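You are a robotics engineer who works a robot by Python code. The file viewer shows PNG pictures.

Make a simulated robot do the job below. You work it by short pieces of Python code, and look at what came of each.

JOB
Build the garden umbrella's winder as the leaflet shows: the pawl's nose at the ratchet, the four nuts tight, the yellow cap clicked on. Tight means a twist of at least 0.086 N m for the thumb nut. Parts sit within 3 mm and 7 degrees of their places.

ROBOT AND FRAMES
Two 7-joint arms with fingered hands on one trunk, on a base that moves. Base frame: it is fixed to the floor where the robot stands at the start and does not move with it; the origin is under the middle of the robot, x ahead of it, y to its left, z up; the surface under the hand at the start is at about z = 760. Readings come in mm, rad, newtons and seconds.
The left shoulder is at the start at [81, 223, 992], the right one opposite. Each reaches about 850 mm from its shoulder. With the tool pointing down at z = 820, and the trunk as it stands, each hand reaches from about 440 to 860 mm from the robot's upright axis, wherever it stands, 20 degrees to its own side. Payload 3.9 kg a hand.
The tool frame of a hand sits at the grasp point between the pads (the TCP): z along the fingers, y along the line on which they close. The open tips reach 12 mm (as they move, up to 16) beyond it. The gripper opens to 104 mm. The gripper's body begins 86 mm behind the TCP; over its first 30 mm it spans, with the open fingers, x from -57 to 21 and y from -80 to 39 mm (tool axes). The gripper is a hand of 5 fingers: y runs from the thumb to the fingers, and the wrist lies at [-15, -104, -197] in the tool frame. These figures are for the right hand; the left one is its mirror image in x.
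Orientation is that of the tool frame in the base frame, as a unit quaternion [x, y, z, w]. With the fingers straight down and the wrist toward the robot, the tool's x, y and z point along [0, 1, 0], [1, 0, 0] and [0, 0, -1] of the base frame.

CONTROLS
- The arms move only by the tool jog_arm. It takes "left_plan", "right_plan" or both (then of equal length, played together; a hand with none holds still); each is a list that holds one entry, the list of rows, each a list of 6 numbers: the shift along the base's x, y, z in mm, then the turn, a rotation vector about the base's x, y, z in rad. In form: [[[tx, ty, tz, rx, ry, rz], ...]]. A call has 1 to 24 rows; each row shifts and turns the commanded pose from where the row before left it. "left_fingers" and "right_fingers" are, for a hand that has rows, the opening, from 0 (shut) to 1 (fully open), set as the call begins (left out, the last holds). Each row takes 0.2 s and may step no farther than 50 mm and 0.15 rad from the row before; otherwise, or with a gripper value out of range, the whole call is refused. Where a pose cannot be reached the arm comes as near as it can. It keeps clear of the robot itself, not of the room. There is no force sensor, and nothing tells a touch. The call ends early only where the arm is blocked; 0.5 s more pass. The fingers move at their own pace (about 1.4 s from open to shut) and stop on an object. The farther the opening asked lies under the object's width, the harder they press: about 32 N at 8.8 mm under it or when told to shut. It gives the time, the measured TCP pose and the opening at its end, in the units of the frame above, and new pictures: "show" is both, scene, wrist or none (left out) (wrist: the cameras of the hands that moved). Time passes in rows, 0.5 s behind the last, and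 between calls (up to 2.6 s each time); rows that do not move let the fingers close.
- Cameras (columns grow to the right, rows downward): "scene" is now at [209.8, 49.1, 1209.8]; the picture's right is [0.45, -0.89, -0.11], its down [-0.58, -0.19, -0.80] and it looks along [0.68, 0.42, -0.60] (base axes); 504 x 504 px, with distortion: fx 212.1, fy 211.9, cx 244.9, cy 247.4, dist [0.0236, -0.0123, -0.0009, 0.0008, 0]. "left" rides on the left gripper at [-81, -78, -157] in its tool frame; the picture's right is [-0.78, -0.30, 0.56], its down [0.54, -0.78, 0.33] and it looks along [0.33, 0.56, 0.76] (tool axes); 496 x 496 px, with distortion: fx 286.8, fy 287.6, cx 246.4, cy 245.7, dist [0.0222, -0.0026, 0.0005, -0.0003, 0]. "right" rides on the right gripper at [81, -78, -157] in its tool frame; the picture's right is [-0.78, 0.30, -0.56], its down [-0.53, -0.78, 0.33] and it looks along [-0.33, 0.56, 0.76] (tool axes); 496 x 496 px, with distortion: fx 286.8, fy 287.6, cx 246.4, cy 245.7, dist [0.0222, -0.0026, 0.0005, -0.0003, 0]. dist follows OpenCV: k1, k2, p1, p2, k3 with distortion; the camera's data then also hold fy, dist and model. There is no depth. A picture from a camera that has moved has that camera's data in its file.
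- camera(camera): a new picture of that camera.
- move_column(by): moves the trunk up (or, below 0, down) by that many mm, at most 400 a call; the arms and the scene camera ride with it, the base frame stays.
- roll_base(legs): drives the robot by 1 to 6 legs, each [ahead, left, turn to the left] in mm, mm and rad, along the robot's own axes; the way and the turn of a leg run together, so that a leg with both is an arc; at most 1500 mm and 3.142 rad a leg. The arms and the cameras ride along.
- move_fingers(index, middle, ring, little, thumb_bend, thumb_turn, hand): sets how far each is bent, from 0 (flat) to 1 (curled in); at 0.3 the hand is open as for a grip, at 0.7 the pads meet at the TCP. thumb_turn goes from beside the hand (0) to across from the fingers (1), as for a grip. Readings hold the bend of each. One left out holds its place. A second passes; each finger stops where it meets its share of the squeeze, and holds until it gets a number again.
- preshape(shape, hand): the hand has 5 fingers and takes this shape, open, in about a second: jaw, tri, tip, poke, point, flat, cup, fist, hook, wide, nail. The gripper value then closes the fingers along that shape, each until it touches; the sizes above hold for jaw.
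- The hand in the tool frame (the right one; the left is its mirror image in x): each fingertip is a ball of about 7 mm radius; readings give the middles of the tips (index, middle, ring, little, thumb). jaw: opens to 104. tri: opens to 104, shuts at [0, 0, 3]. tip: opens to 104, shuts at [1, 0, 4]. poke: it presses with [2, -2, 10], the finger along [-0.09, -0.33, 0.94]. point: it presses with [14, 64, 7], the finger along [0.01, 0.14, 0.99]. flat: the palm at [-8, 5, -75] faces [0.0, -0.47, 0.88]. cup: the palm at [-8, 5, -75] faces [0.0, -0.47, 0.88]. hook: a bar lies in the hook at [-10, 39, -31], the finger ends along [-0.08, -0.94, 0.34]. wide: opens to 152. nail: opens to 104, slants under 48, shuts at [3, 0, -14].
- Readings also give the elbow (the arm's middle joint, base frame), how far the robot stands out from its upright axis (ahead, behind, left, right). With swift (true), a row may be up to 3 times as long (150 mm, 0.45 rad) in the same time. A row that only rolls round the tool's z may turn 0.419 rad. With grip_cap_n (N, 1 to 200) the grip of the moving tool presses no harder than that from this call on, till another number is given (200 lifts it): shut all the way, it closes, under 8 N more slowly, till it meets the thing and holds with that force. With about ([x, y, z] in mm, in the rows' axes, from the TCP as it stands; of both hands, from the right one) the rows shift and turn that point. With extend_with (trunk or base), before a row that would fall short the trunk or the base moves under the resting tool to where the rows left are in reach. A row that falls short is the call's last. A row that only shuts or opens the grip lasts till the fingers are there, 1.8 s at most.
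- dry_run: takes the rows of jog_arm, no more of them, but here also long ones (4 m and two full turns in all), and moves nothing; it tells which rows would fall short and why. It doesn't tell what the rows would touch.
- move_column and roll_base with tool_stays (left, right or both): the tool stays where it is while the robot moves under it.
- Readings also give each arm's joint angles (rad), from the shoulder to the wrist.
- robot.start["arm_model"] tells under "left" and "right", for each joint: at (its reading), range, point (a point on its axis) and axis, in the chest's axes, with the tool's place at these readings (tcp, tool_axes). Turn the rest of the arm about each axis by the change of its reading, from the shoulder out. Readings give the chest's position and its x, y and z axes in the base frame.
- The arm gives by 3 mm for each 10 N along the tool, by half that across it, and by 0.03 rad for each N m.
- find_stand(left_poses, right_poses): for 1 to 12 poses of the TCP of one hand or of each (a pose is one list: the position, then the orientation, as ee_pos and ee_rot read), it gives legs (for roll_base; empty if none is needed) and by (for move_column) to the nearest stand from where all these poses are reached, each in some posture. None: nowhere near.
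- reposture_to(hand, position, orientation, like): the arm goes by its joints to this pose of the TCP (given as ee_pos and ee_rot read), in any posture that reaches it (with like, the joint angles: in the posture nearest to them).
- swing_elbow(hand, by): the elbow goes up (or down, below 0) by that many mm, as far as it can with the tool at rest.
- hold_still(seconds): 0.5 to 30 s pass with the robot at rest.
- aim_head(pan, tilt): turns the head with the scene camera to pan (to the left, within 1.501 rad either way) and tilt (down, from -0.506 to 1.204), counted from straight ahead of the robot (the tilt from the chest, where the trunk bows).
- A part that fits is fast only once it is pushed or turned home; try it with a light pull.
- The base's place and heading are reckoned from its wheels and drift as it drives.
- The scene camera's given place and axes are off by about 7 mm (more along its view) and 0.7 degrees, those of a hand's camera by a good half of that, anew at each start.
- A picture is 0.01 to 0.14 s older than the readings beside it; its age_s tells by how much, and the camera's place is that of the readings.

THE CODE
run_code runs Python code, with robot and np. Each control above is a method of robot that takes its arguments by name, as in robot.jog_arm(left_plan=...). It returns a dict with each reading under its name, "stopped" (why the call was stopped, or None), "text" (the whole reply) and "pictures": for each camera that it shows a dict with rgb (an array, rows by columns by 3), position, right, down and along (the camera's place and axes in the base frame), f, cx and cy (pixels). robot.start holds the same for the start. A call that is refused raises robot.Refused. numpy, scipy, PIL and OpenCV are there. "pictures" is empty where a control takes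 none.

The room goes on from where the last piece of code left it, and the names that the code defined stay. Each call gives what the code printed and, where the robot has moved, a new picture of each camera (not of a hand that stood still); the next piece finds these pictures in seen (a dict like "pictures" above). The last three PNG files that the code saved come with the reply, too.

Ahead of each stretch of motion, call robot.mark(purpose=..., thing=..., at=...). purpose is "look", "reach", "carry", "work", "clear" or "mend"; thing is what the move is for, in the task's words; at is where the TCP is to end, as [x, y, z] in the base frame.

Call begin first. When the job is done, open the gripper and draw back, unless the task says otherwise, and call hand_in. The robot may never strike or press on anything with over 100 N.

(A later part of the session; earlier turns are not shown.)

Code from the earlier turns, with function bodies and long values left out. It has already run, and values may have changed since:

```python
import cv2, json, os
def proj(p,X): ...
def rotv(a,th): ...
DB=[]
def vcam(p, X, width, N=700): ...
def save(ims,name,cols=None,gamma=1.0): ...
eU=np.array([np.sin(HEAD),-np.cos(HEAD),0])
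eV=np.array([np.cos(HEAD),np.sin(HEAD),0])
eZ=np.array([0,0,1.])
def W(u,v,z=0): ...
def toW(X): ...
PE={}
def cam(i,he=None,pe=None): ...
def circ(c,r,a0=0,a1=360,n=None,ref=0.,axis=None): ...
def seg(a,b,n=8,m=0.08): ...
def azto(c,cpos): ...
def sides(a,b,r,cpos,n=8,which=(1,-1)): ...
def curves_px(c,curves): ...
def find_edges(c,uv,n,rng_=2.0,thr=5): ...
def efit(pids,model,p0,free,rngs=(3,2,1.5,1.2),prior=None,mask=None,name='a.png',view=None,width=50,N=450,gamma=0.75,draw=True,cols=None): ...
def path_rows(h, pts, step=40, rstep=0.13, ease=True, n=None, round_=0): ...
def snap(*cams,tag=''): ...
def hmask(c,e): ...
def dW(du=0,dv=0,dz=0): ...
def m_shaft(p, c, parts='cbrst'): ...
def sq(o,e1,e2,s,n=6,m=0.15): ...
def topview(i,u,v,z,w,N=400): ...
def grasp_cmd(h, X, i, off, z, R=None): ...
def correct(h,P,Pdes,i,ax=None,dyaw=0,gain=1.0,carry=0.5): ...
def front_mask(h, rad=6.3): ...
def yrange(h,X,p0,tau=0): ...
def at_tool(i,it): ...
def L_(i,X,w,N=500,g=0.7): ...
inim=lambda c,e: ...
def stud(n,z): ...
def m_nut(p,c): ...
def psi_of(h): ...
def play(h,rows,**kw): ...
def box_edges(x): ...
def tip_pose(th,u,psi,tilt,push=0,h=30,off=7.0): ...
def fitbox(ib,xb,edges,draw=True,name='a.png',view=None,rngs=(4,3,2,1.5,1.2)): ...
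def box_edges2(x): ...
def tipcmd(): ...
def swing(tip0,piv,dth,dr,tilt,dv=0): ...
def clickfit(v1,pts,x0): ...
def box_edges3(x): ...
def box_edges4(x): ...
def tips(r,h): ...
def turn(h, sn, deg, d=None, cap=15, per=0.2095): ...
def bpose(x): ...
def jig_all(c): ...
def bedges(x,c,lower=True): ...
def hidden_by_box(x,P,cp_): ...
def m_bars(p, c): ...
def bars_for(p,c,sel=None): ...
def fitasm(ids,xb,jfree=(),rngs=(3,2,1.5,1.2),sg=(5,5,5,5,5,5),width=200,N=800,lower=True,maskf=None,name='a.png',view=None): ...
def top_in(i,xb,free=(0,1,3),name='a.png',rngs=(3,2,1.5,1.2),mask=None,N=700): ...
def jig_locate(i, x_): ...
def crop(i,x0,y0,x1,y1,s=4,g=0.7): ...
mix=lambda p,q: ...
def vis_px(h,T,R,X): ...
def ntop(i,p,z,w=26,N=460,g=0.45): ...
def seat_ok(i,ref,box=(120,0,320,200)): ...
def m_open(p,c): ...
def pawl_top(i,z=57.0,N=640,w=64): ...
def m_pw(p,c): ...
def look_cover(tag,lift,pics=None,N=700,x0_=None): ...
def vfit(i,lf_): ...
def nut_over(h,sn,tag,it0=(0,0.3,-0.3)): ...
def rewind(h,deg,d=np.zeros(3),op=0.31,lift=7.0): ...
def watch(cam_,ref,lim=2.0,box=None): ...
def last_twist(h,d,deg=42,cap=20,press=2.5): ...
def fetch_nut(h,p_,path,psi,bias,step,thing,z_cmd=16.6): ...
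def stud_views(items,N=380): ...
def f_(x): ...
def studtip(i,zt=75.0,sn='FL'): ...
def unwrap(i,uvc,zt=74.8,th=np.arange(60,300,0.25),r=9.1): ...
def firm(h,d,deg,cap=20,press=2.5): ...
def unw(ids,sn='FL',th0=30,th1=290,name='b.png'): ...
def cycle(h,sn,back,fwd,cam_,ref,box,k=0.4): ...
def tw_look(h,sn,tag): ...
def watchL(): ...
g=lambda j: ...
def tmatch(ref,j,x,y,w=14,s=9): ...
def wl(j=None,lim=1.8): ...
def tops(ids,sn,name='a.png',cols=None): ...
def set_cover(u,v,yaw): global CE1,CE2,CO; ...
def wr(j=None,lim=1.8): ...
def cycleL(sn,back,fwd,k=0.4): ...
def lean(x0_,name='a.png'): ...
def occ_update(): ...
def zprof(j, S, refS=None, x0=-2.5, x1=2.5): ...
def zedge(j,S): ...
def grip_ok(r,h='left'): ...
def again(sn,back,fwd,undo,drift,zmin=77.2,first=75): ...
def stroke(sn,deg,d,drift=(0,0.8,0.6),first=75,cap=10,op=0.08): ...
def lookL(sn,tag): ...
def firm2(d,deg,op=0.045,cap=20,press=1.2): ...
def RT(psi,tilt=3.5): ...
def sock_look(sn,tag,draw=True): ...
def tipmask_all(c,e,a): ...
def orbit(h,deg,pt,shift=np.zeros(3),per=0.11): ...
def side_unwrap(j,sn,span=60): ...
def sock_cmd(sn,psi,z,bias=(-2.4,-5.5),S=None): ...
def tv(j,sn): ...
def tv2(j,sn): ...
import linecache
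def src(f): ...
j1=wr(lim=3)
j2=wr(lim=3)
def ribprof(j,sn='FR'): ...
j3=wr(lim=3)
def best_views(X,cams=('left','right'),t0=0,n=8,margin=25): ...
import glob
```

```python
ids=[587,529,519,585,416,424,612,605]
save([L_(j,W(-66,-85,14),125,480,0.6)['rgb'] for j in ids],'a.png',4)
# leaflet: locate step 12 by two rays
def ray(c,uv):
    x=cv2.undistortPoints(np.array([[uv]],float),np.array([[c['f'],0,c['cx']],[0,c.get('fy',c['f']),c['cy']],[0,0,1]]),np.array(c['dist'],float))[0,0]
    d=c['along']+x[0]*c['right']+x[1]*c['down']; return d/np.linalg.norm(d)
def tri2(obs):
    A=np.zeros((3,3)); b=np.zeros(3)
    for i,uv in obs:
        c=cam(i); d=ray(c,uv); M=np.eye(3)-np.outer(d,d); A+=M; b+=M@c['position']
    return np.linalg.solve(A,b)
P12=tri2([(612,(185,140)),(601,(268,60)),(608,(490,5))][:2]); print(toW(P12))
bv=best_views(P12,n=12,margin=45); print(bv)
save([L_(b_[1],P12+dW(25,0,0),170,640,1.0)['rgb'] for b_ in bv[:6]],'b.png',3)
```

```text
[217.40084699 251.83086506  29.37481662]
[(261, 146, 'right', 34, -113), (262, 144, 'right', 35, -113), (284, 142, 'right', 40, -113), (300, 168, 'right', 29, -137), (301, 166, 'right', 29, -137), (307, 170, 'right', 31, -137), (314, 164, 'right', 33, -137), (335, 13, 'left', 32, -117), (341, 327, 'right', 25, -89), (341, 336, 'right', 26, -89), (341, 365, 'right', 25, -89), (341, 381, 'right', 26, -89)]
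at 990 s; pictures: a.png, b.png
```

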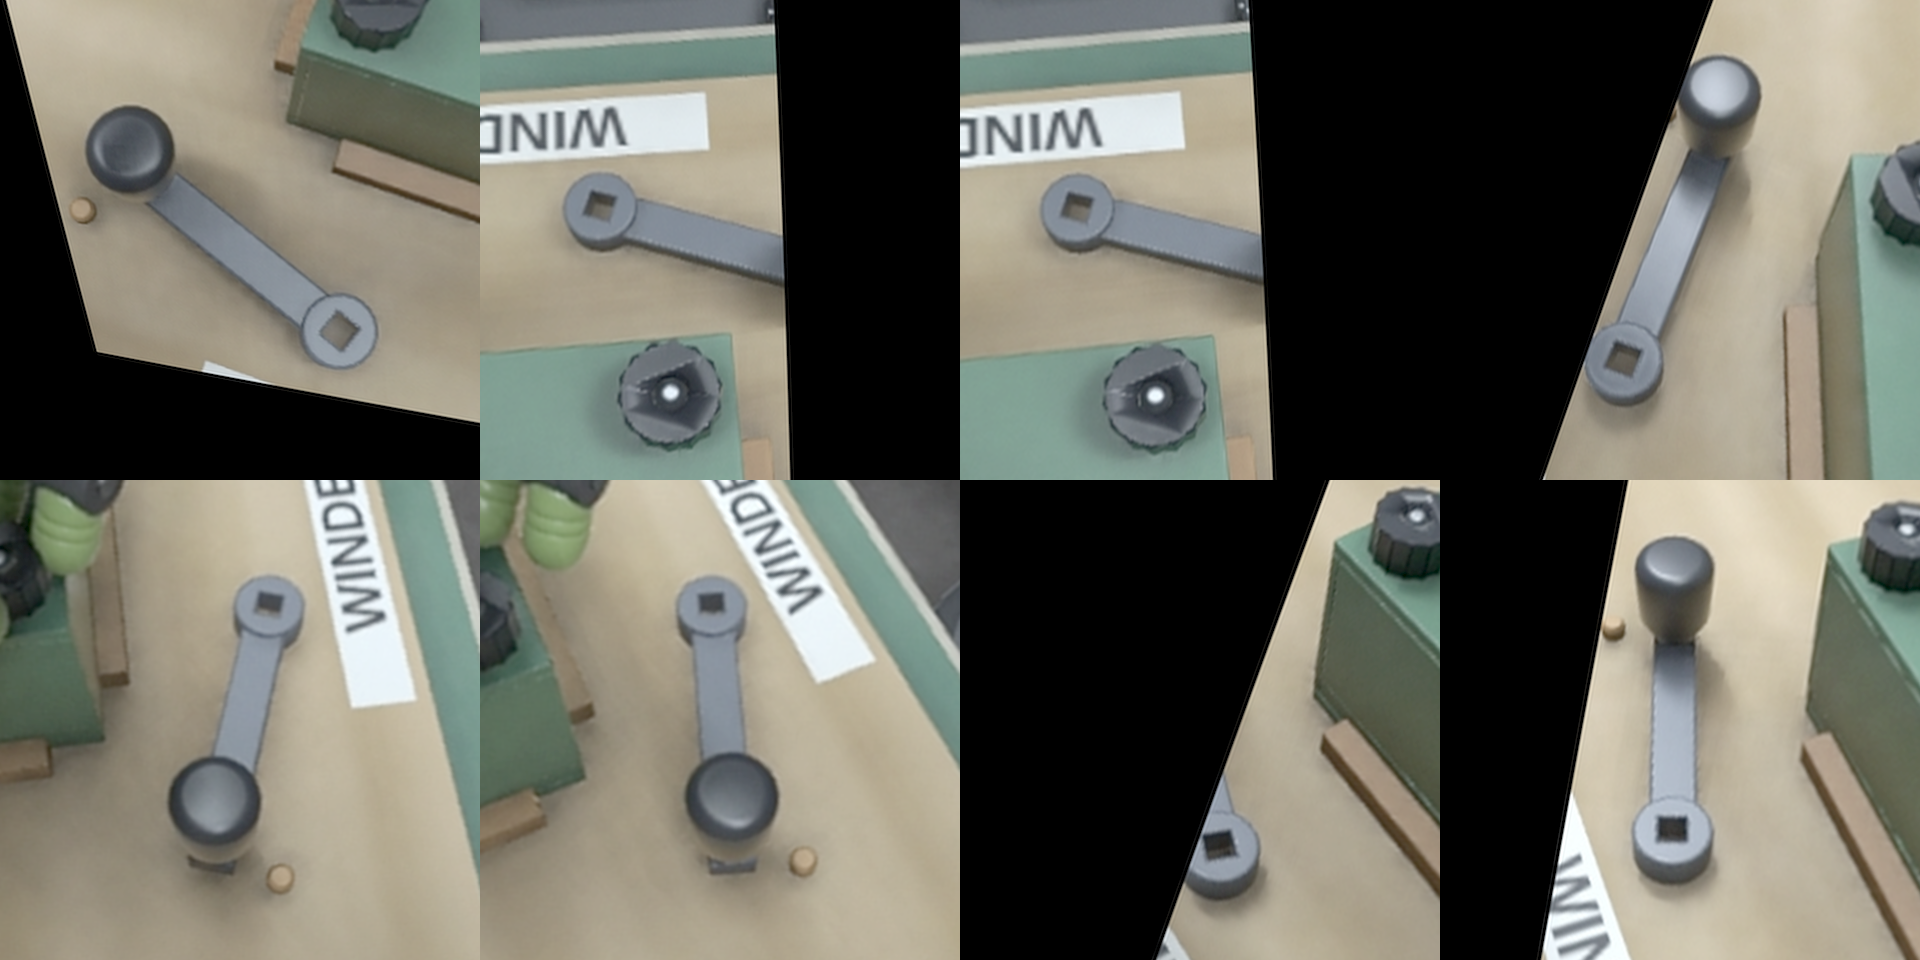

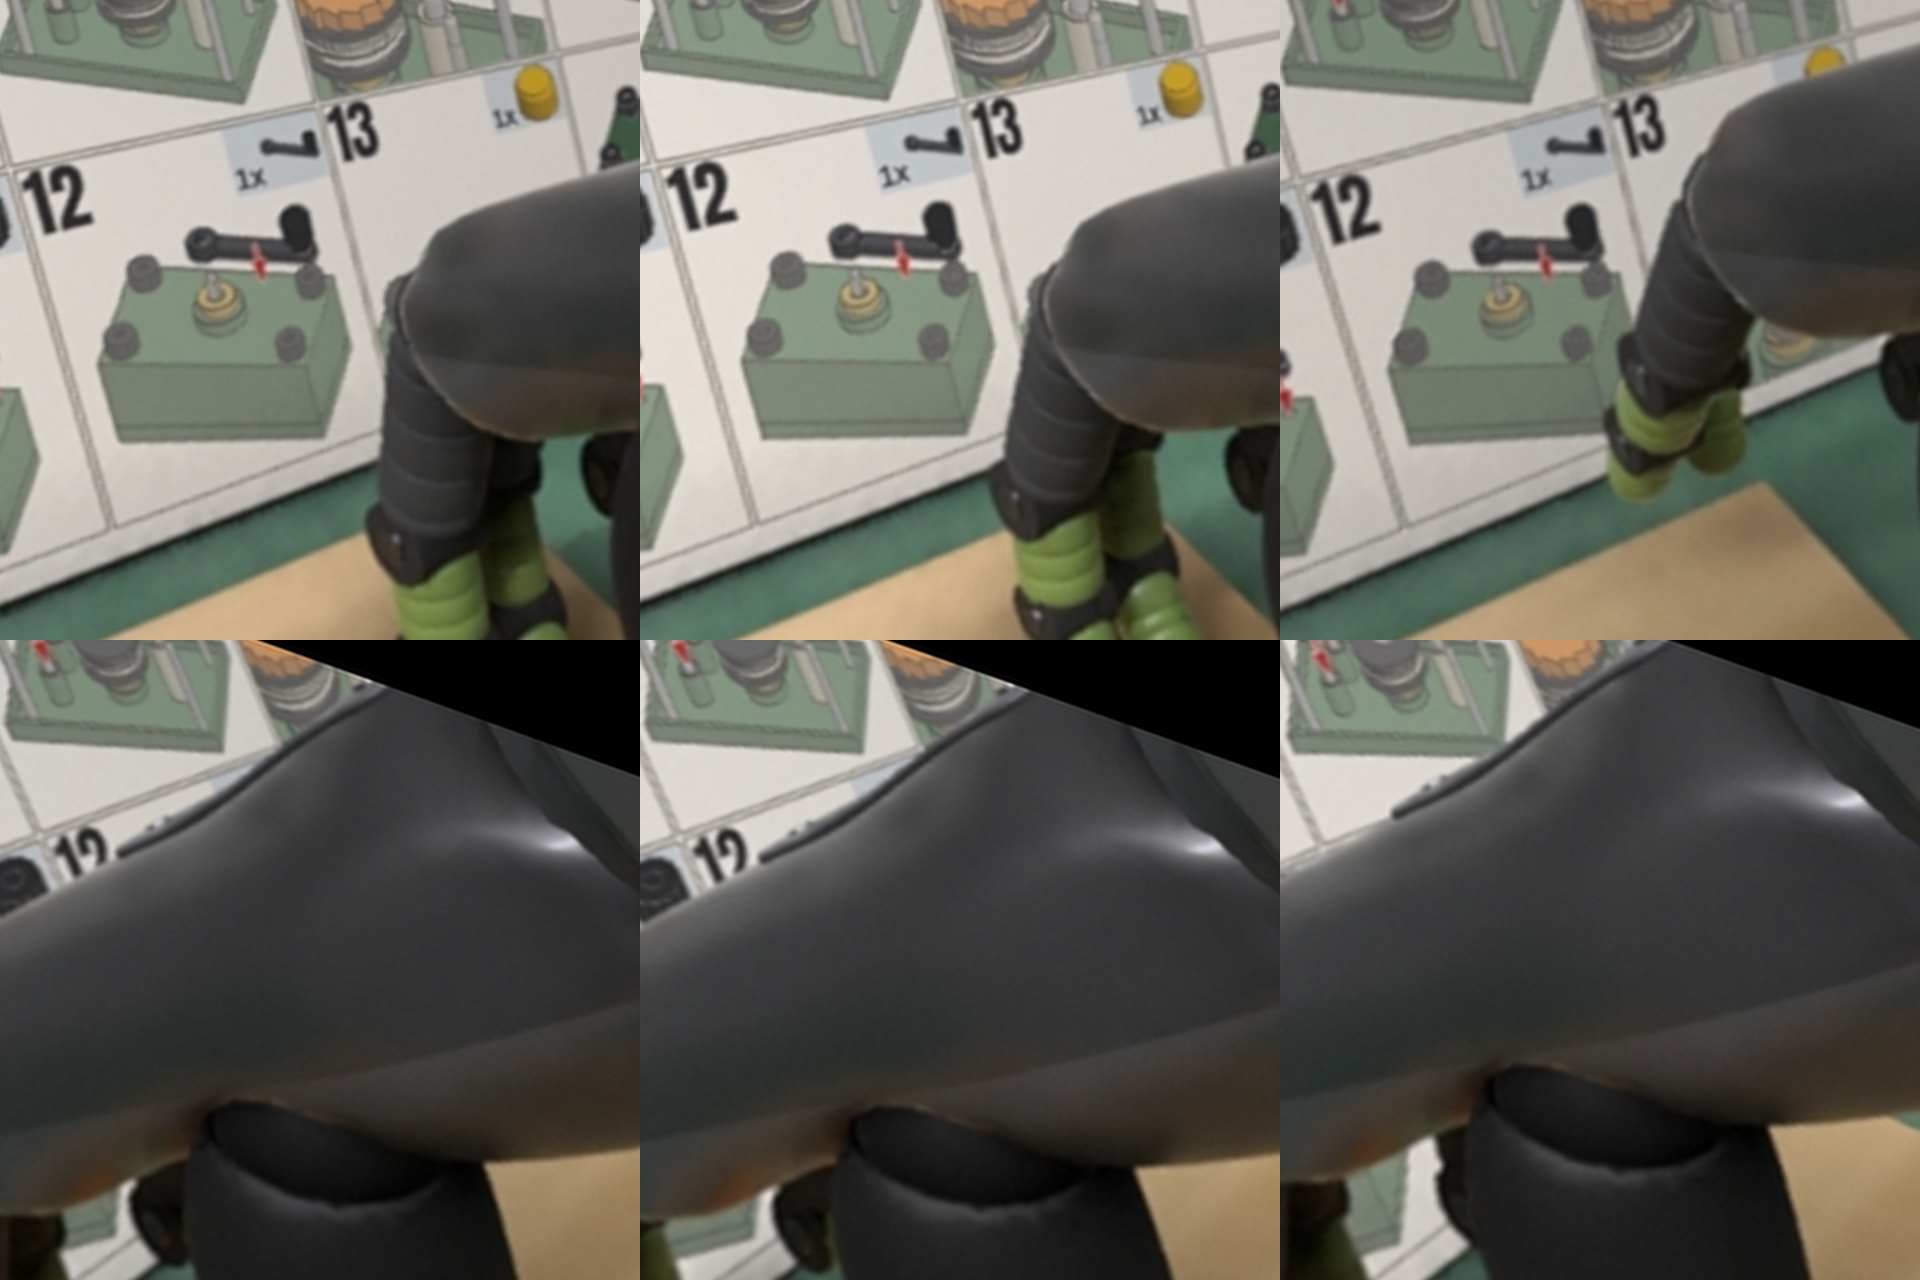

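```python
def crank_frame(p):
    R=rotv(eZ,np.radians(p['yaw']))@rotv(eV,np.radians(-p.get('pitch',0)))@rotv(eU,np.radians(p.get('roll',0)))
    return W(p['u'],p['v'],p['z']),R@eU,R@eV,R@eZ
def m_crank(p,c):
    # (u,v,z): middle of the hub's underside; yaw: arm direction from +u
    o,e1,e2,ax=crank_frame(p); cp_=c['position']; L=[]; parts=p.get('parts','hsak')
    top=o+ax*p['hh']; a=azto(o,cp_); ya=np.arctan2(e1[1],e1[0])
    if 'h' in parts:
        L+=[circ(top-0.3*ax,p['rh']-0.15,100,260,ref=a,n=18,axis=ax),circ(o+0.3*ax,p['rh']-0.15,-70,70,ref=a,n=16,axis=ax)]+sides(o,top,p['rh'],cp_,3)
    if 's' in parts: L+=sq(top,e1,e2,p['s'],5,0.2)
    if 'a' in parts:
        for sg in (1,-1):
            near=((cp_-o)@e2)*sg>p['w']/2
            L.append(seg(o+e1*13+e2*sg*p['w']/2+ax*p['za1'],o+e1*(p['L']-14)+e2*sg*p['w']/2+ax*p['za1'],16))
            if near and abs((cp_-o)@e2)>60: L.append(seg(o+e1*13+e2*sg*p['w']/2+ax*p['za0'],o+e1*(p['L']-14)+e2*sg*p['w']/2+ax*p['za0'],16))
    if 'k' in parts:
        k=o+e1*p['L']; ak=azto(k,cp_)
        L+=[circ(k+ax*(p['zk']-2.0),p['rk']-0.6,100,260,ref=ak,n=18,axis=ax)]+sides(k+ax*(p['za1']+6),k+ax*(p['zk']-4),p['rk'],cp_,6)
    return L
ids=[587,529,519,585,416,424,605,609,601]
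print({j:(PE[j].round(1) if j in PE else None) for j in ids})
H=tri2([(605,(269,445)),(612,(297,482))]); print(toW(H))
K0=dict(u=-32,v=-98,z=5.2,yaw=159,hh=8,rh=9.8,s=7.2,w=11.5,za1=6,za0=1,L=70,zk=32,rk=9.8)
q,vs=efit([587,519,585,416,424,605],m_crank,K0,[],mask=lambda c,e: inim(c,e)*hmask(c,e),width=105,N=620,cols=3,gamma=0.6)
```

```text
{587: array([ 0.6,  0.9, -0.7,  1.1, -1.2,  1.5]), 529: array([ 0.6,  1. , -1. ,  0.7, -0.9, -9.3]), 519: array([ 1.5,  1.2, -1.8, -0.3, -0.5, -3.6]), 585: array([ 2.2, -0.1, -0.4, -0.3, -1.7,  0.4]), 416: array([ 1.6, -0.6,  0.6, -0. , -0.6, -0.7]), 424: array([ 1.1,  0.9,  1. ,  0.2, -0.4,  0.2]), 605: array([ 1.5,  3. , -0.9, -1.5, -0.7, -5.3]), 609: None, 601: array([-1. ,  0.6, -1.2,  0. ,  0. ,  0. ])}
[-30.00435908 -99.32947241  16.92116933]
Traceback (most recent call last):
  File "code175", line 28, in <lambda>
    inim=lambda c,e: ((e.min(1)>3)&(e.max(1)<492))*hmask(c,e)
                                                   ~~~~~^^^^^
  File "code33", line 44, in hmask
    def hmask(c,e): return capmask(c,e,handcaps(c['read'],'left')+handcaps(c['read'],'right')+EXTRA.get(c['id'],[]))
                           ~~~~~~~^^^^^^^^^^^^^^^^^^^^^^^^^^^^^^^^^^^^^^^^^^^^^^^^^^^^^^^^^^^^^^^^^^^^^^^^^^^^^^^^^^
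  File "code33", line 38, in capmask
    d=ray(c,e); w=np.ones(len(e))
  File "code437", line 5, in ray
    x=cv2.undistortPoints(np.array([[uv]],float),np.array([[c['f'],0,c['cx']],[0,c.get('fy',c['f']),c['cy']],[0,0,1]]),np.array(c['dist'],float))[0,0]
      ~~~~~~~~~~~~~~~~~~~^^^^^^^^^^^^^^^^^^^^^^^^^^^^^^^^^^^^^^^^^^^^^^^^^^^^^^^^^^^^^^^^^^^^^^^^^^^^^^^^^^^^^^^^^^^^^^^^^^^^^^^^^^^^^^^^^^^^^^^^
cv2.error: OpenCV(4.12.0) /io/opencv/modules/core/src/matrix_transform.cpp:181: error: (-215:Assertion failed) _src.dims() <= 2 && esz <= 32 in function 'transpose'
at 990 s; pictures: none, as the robot has not moved
```

```python
import re
def find_def(name,upto=436):
    hits=[]
    for n in range(1,upto):
        ls=linecache.getlines('code%d'%n)
        for i,l in enumerate(ls):
            if re.match(r'def %s\('%name,l) or re.match(r'%s\s*='%name,l):
                out=[l]
                for m in ls[i+1:]:
                    if m.strip() and not m.startswith((' ','\t')): break
                    out.append(m)
                hits.append((n,''.join(out)))
    return hits
for nm in ('ray','tri2','H','K0','src','P12','best_views'):
    h_=find_def(nm,433); print(nm,[(n,s[:300]) for n,s in h_][-2:])
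exec(find_def('ray',433)[-1][1],globals())
```

```text
ray [(2, "def ray(p,uv):\n    K=np.array([[p['f'],0,p['cx']],[0,p['fy'],p['cy']],[0,0,1]])\n    n=cv2.undistortPoints(np.array(uv,float).reshape(-1,1,2),K,np.array(p['dist'])).reshape(-1,2)\n    d=np.c_[n,np.ones(len(n))]@Rc(p); return d/np.linalg.norm(d,axis=1)[:,None]\n")]
tri2 []
H []
K0 []
src [(424, "def src(f):\n    try:\n        c=f.__code__\n        ls=linecache.getlines(c.co_filename)\n        i=c.co_firstlineno-1\n        out=[ls[i]]\n        for l in ls[i+1:]:\n            if l.strip() and not l.startswith((' ','\\t')): break\n            out.append(l)\n        print(''.join(out))\n    except Excepti")]
P12 []
best_views []
at 990 s; pictures: none, as the robot has not moved
```

```python
def tri2(obs):
    A=np.zeros((3,3)); b=np.zeros(3)
    for i,uv in obs:
        c=cam(i); d=ray(c,uv)[0]; M=np.eye(3)-np.outer(d,d); A+=M; b+=M@c['position']
    return np.linalg.solve(A,b)
q,vs=efit([587,519,585,416,424,605],m_crank,K0,[],mask=inim,width=105,N=620,cols=3,gamma=0.6)
```

```text
at 990 s; pictures: a.png
```

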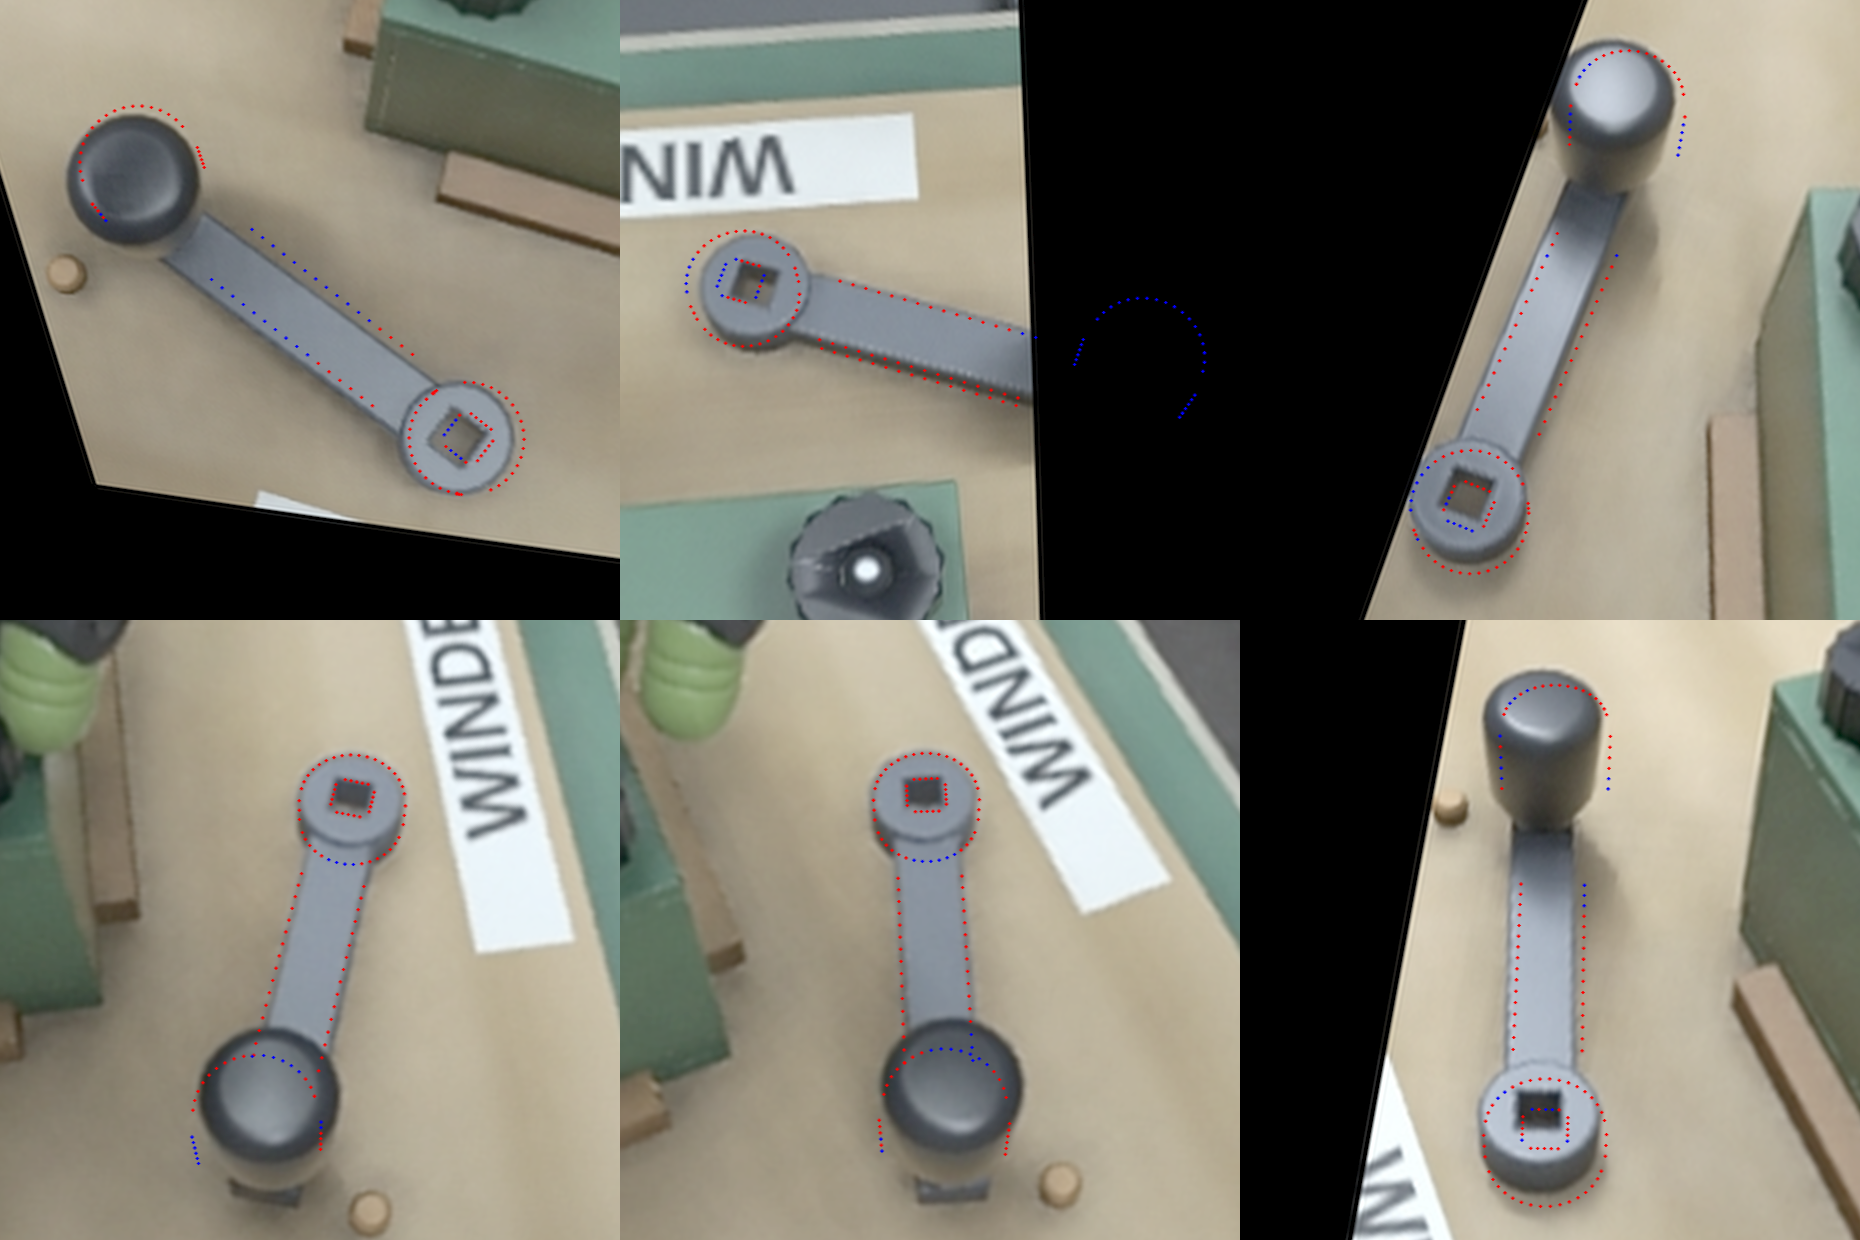

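```python
K0.update(u=-33.3,v=-98,yaw=161,hh=10,L=69,zk=38,za1=8,za0=1)
q,vs=efit([587,519,529,585,416,424,432,605,597],m_crank,K0,['u','v','yaw','hh','rh','s','w','za1','L','zk','rk','za0'],rngs=(4,3,2,1.5,1.2,1.2),mask=inim,width=105,N=600,cols=3,gamma=0.6)
KQ=dict(q)
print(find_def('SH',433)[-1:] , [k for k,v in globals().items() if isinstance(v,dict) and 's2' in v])
```

```text
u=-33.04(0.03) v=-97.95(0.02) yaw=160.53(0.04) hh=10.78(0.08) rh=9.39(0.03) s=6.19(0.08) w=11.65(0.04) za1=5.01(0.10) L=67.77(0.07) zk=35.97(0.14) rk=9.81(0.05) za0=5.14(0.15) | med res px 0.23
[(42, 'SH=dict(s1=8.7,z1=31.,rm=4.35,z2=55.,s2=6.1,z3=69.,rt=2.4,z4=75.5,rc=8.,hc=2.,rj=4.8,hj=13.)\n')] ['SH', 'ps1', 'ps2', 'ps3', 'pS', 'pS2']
at 990 s; pictures: a.png
```

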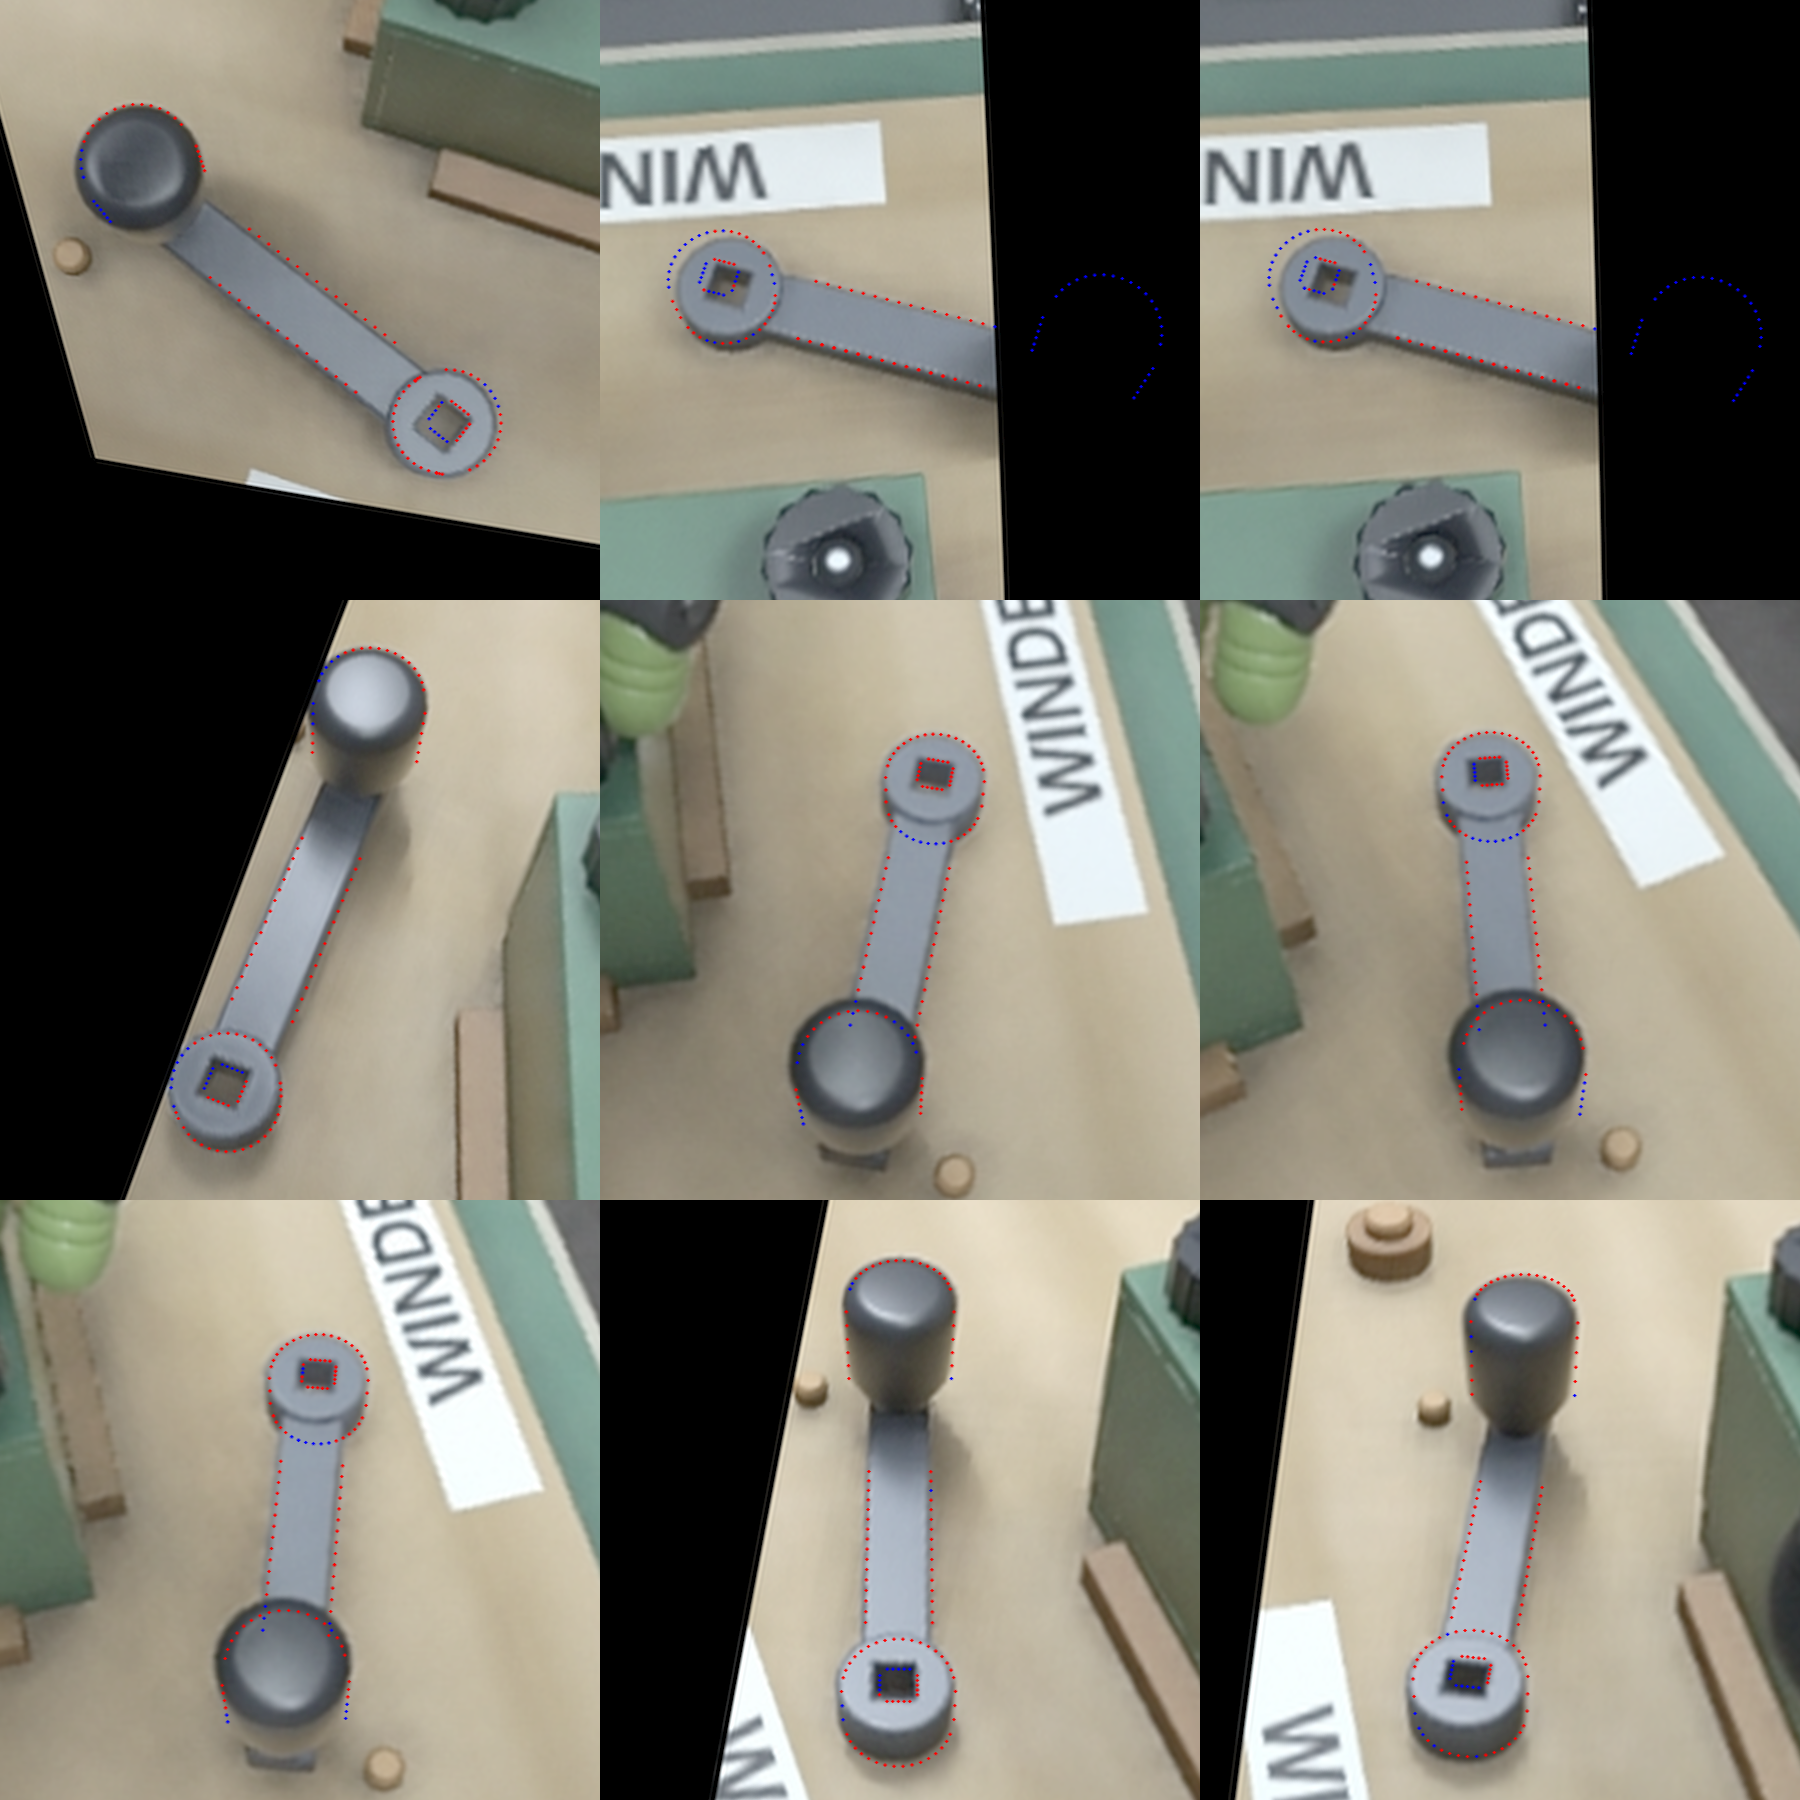

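```python
bv=best_views(W(-66,-86,12),t0=0,n=600,margin=40)
low=[b_ for b_ in bv if b_[3]<50 and (30<abs(b_[4]+19.5)%180<150)]
print(low[:30])
sel=[]; 
for b_ in low:
    if all(abs(b_[4]-s[4])>8 or abs(b_[3]-s[3])>5 for s in sel): sel.append(b_)
sel=sel[:8]; print(sel)
save([L_(s[1],W(-66,-86,16),115,480,0.6)['rgb'] for s in sel],'a.png',4)
bs=best_views(W(0.7,-9.8,92),t0=800,n=30,margin=15); print(bs)
save([L_(s[1],W(0.7,-9.8,90),36,380,0.7)['rgb'] for s in bs[:15]],'b.png',5)
```

```text
[(278, 283, 'right', 47, 24), (329, 317, 'right', 46, 68), (330, 65, 'right', 30, 13), (336, 456, 'right', 42, 20), (336, 464, 'right', 42, 20), (337, 452, 'right', 42, 20), (337, 460, 'right', 42, 20), (338, 319, 'right', 42, 20), (338, 445, 'right', 42, 20), (339, 272, 'right', 42, 19), (340, 321, 'right', 43, 20), (341, 274, 'right', 41, 23), (342, 286, 'right', 41, 23), (342, 288, 'right', 41, 22), (343, 279, 'right', 41, 23), (344, 276, 'right', 41, 23), (345, 289, 'right', 41, 25), (346, 270, 'right', 43, 20), (346, 443, 'right', 44, 20), (347, 323, 'right', 44, 19), (350, 63, 'right', 35, 13), (383, 238, 'right', 40, 12), (383, 244, 'right', 40, 12), (384, 232, 'right', 40, 12), (384, 234, 'right', 40, 12), (384, 236, 'right', 40, 12), (384, 240, 'right', 40, 12), (384, 249, 'right', 40, 12), (385, 242, 'right', 40, 12), (386, 247, 'right', 40, 12)]
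[(278, 283, 'right', 47, 24), (329, 317, 'right', 46, 68), (330, 65, 'right', 30, 13), (341, 274, 'right', 41, 23), (383, 238, 'right', 40, 12)]
[(149, 501, 'left', 68, 163), (150, 497, 'left', 68, 163), (150, 505, 'left', 69, 161), (151, 507, 'left', 67, 153), (152, 509, 'left', 67, 154), (152, 529, 'left', 66, -178), (152, 536, 'left', 66, -179), (153, 519, 'left', 67, -177), (153, 524, 'left', 66, -179), (153, 531, 'left', 67, -178), (154, 511, 'left', 66, -178), (158, 546, 'left', 62, -146), (163, 585, 'left', 62, -73), (169, 544, 'left', 56, -123), (175, 583, 'left', 53, -72), (182, 587, 'left', 50, -119), (183, 581, 'left', 50, -60), (206, 521, 'left', 43, 18), (207, 526, 'left', 43, 18), (207, 533, 'left', 43, 18), (207, 538, 'left', 43, 18), (207, 548, 'left', 43, 18), (208, 499, 'left', 43, 19), (208, 503, 'left', 42, 19), (208, 516, 'left', 43, 19), (211, 515, 'left', 42, 20), (212, 552, 'left', 39, 12), (360, 520, 'right', 23, -7), (360, 584, 'right', 23, -6), (360, 586, 'right', 23, -7)]
at 990 s; pictures: a.png, b.png
```

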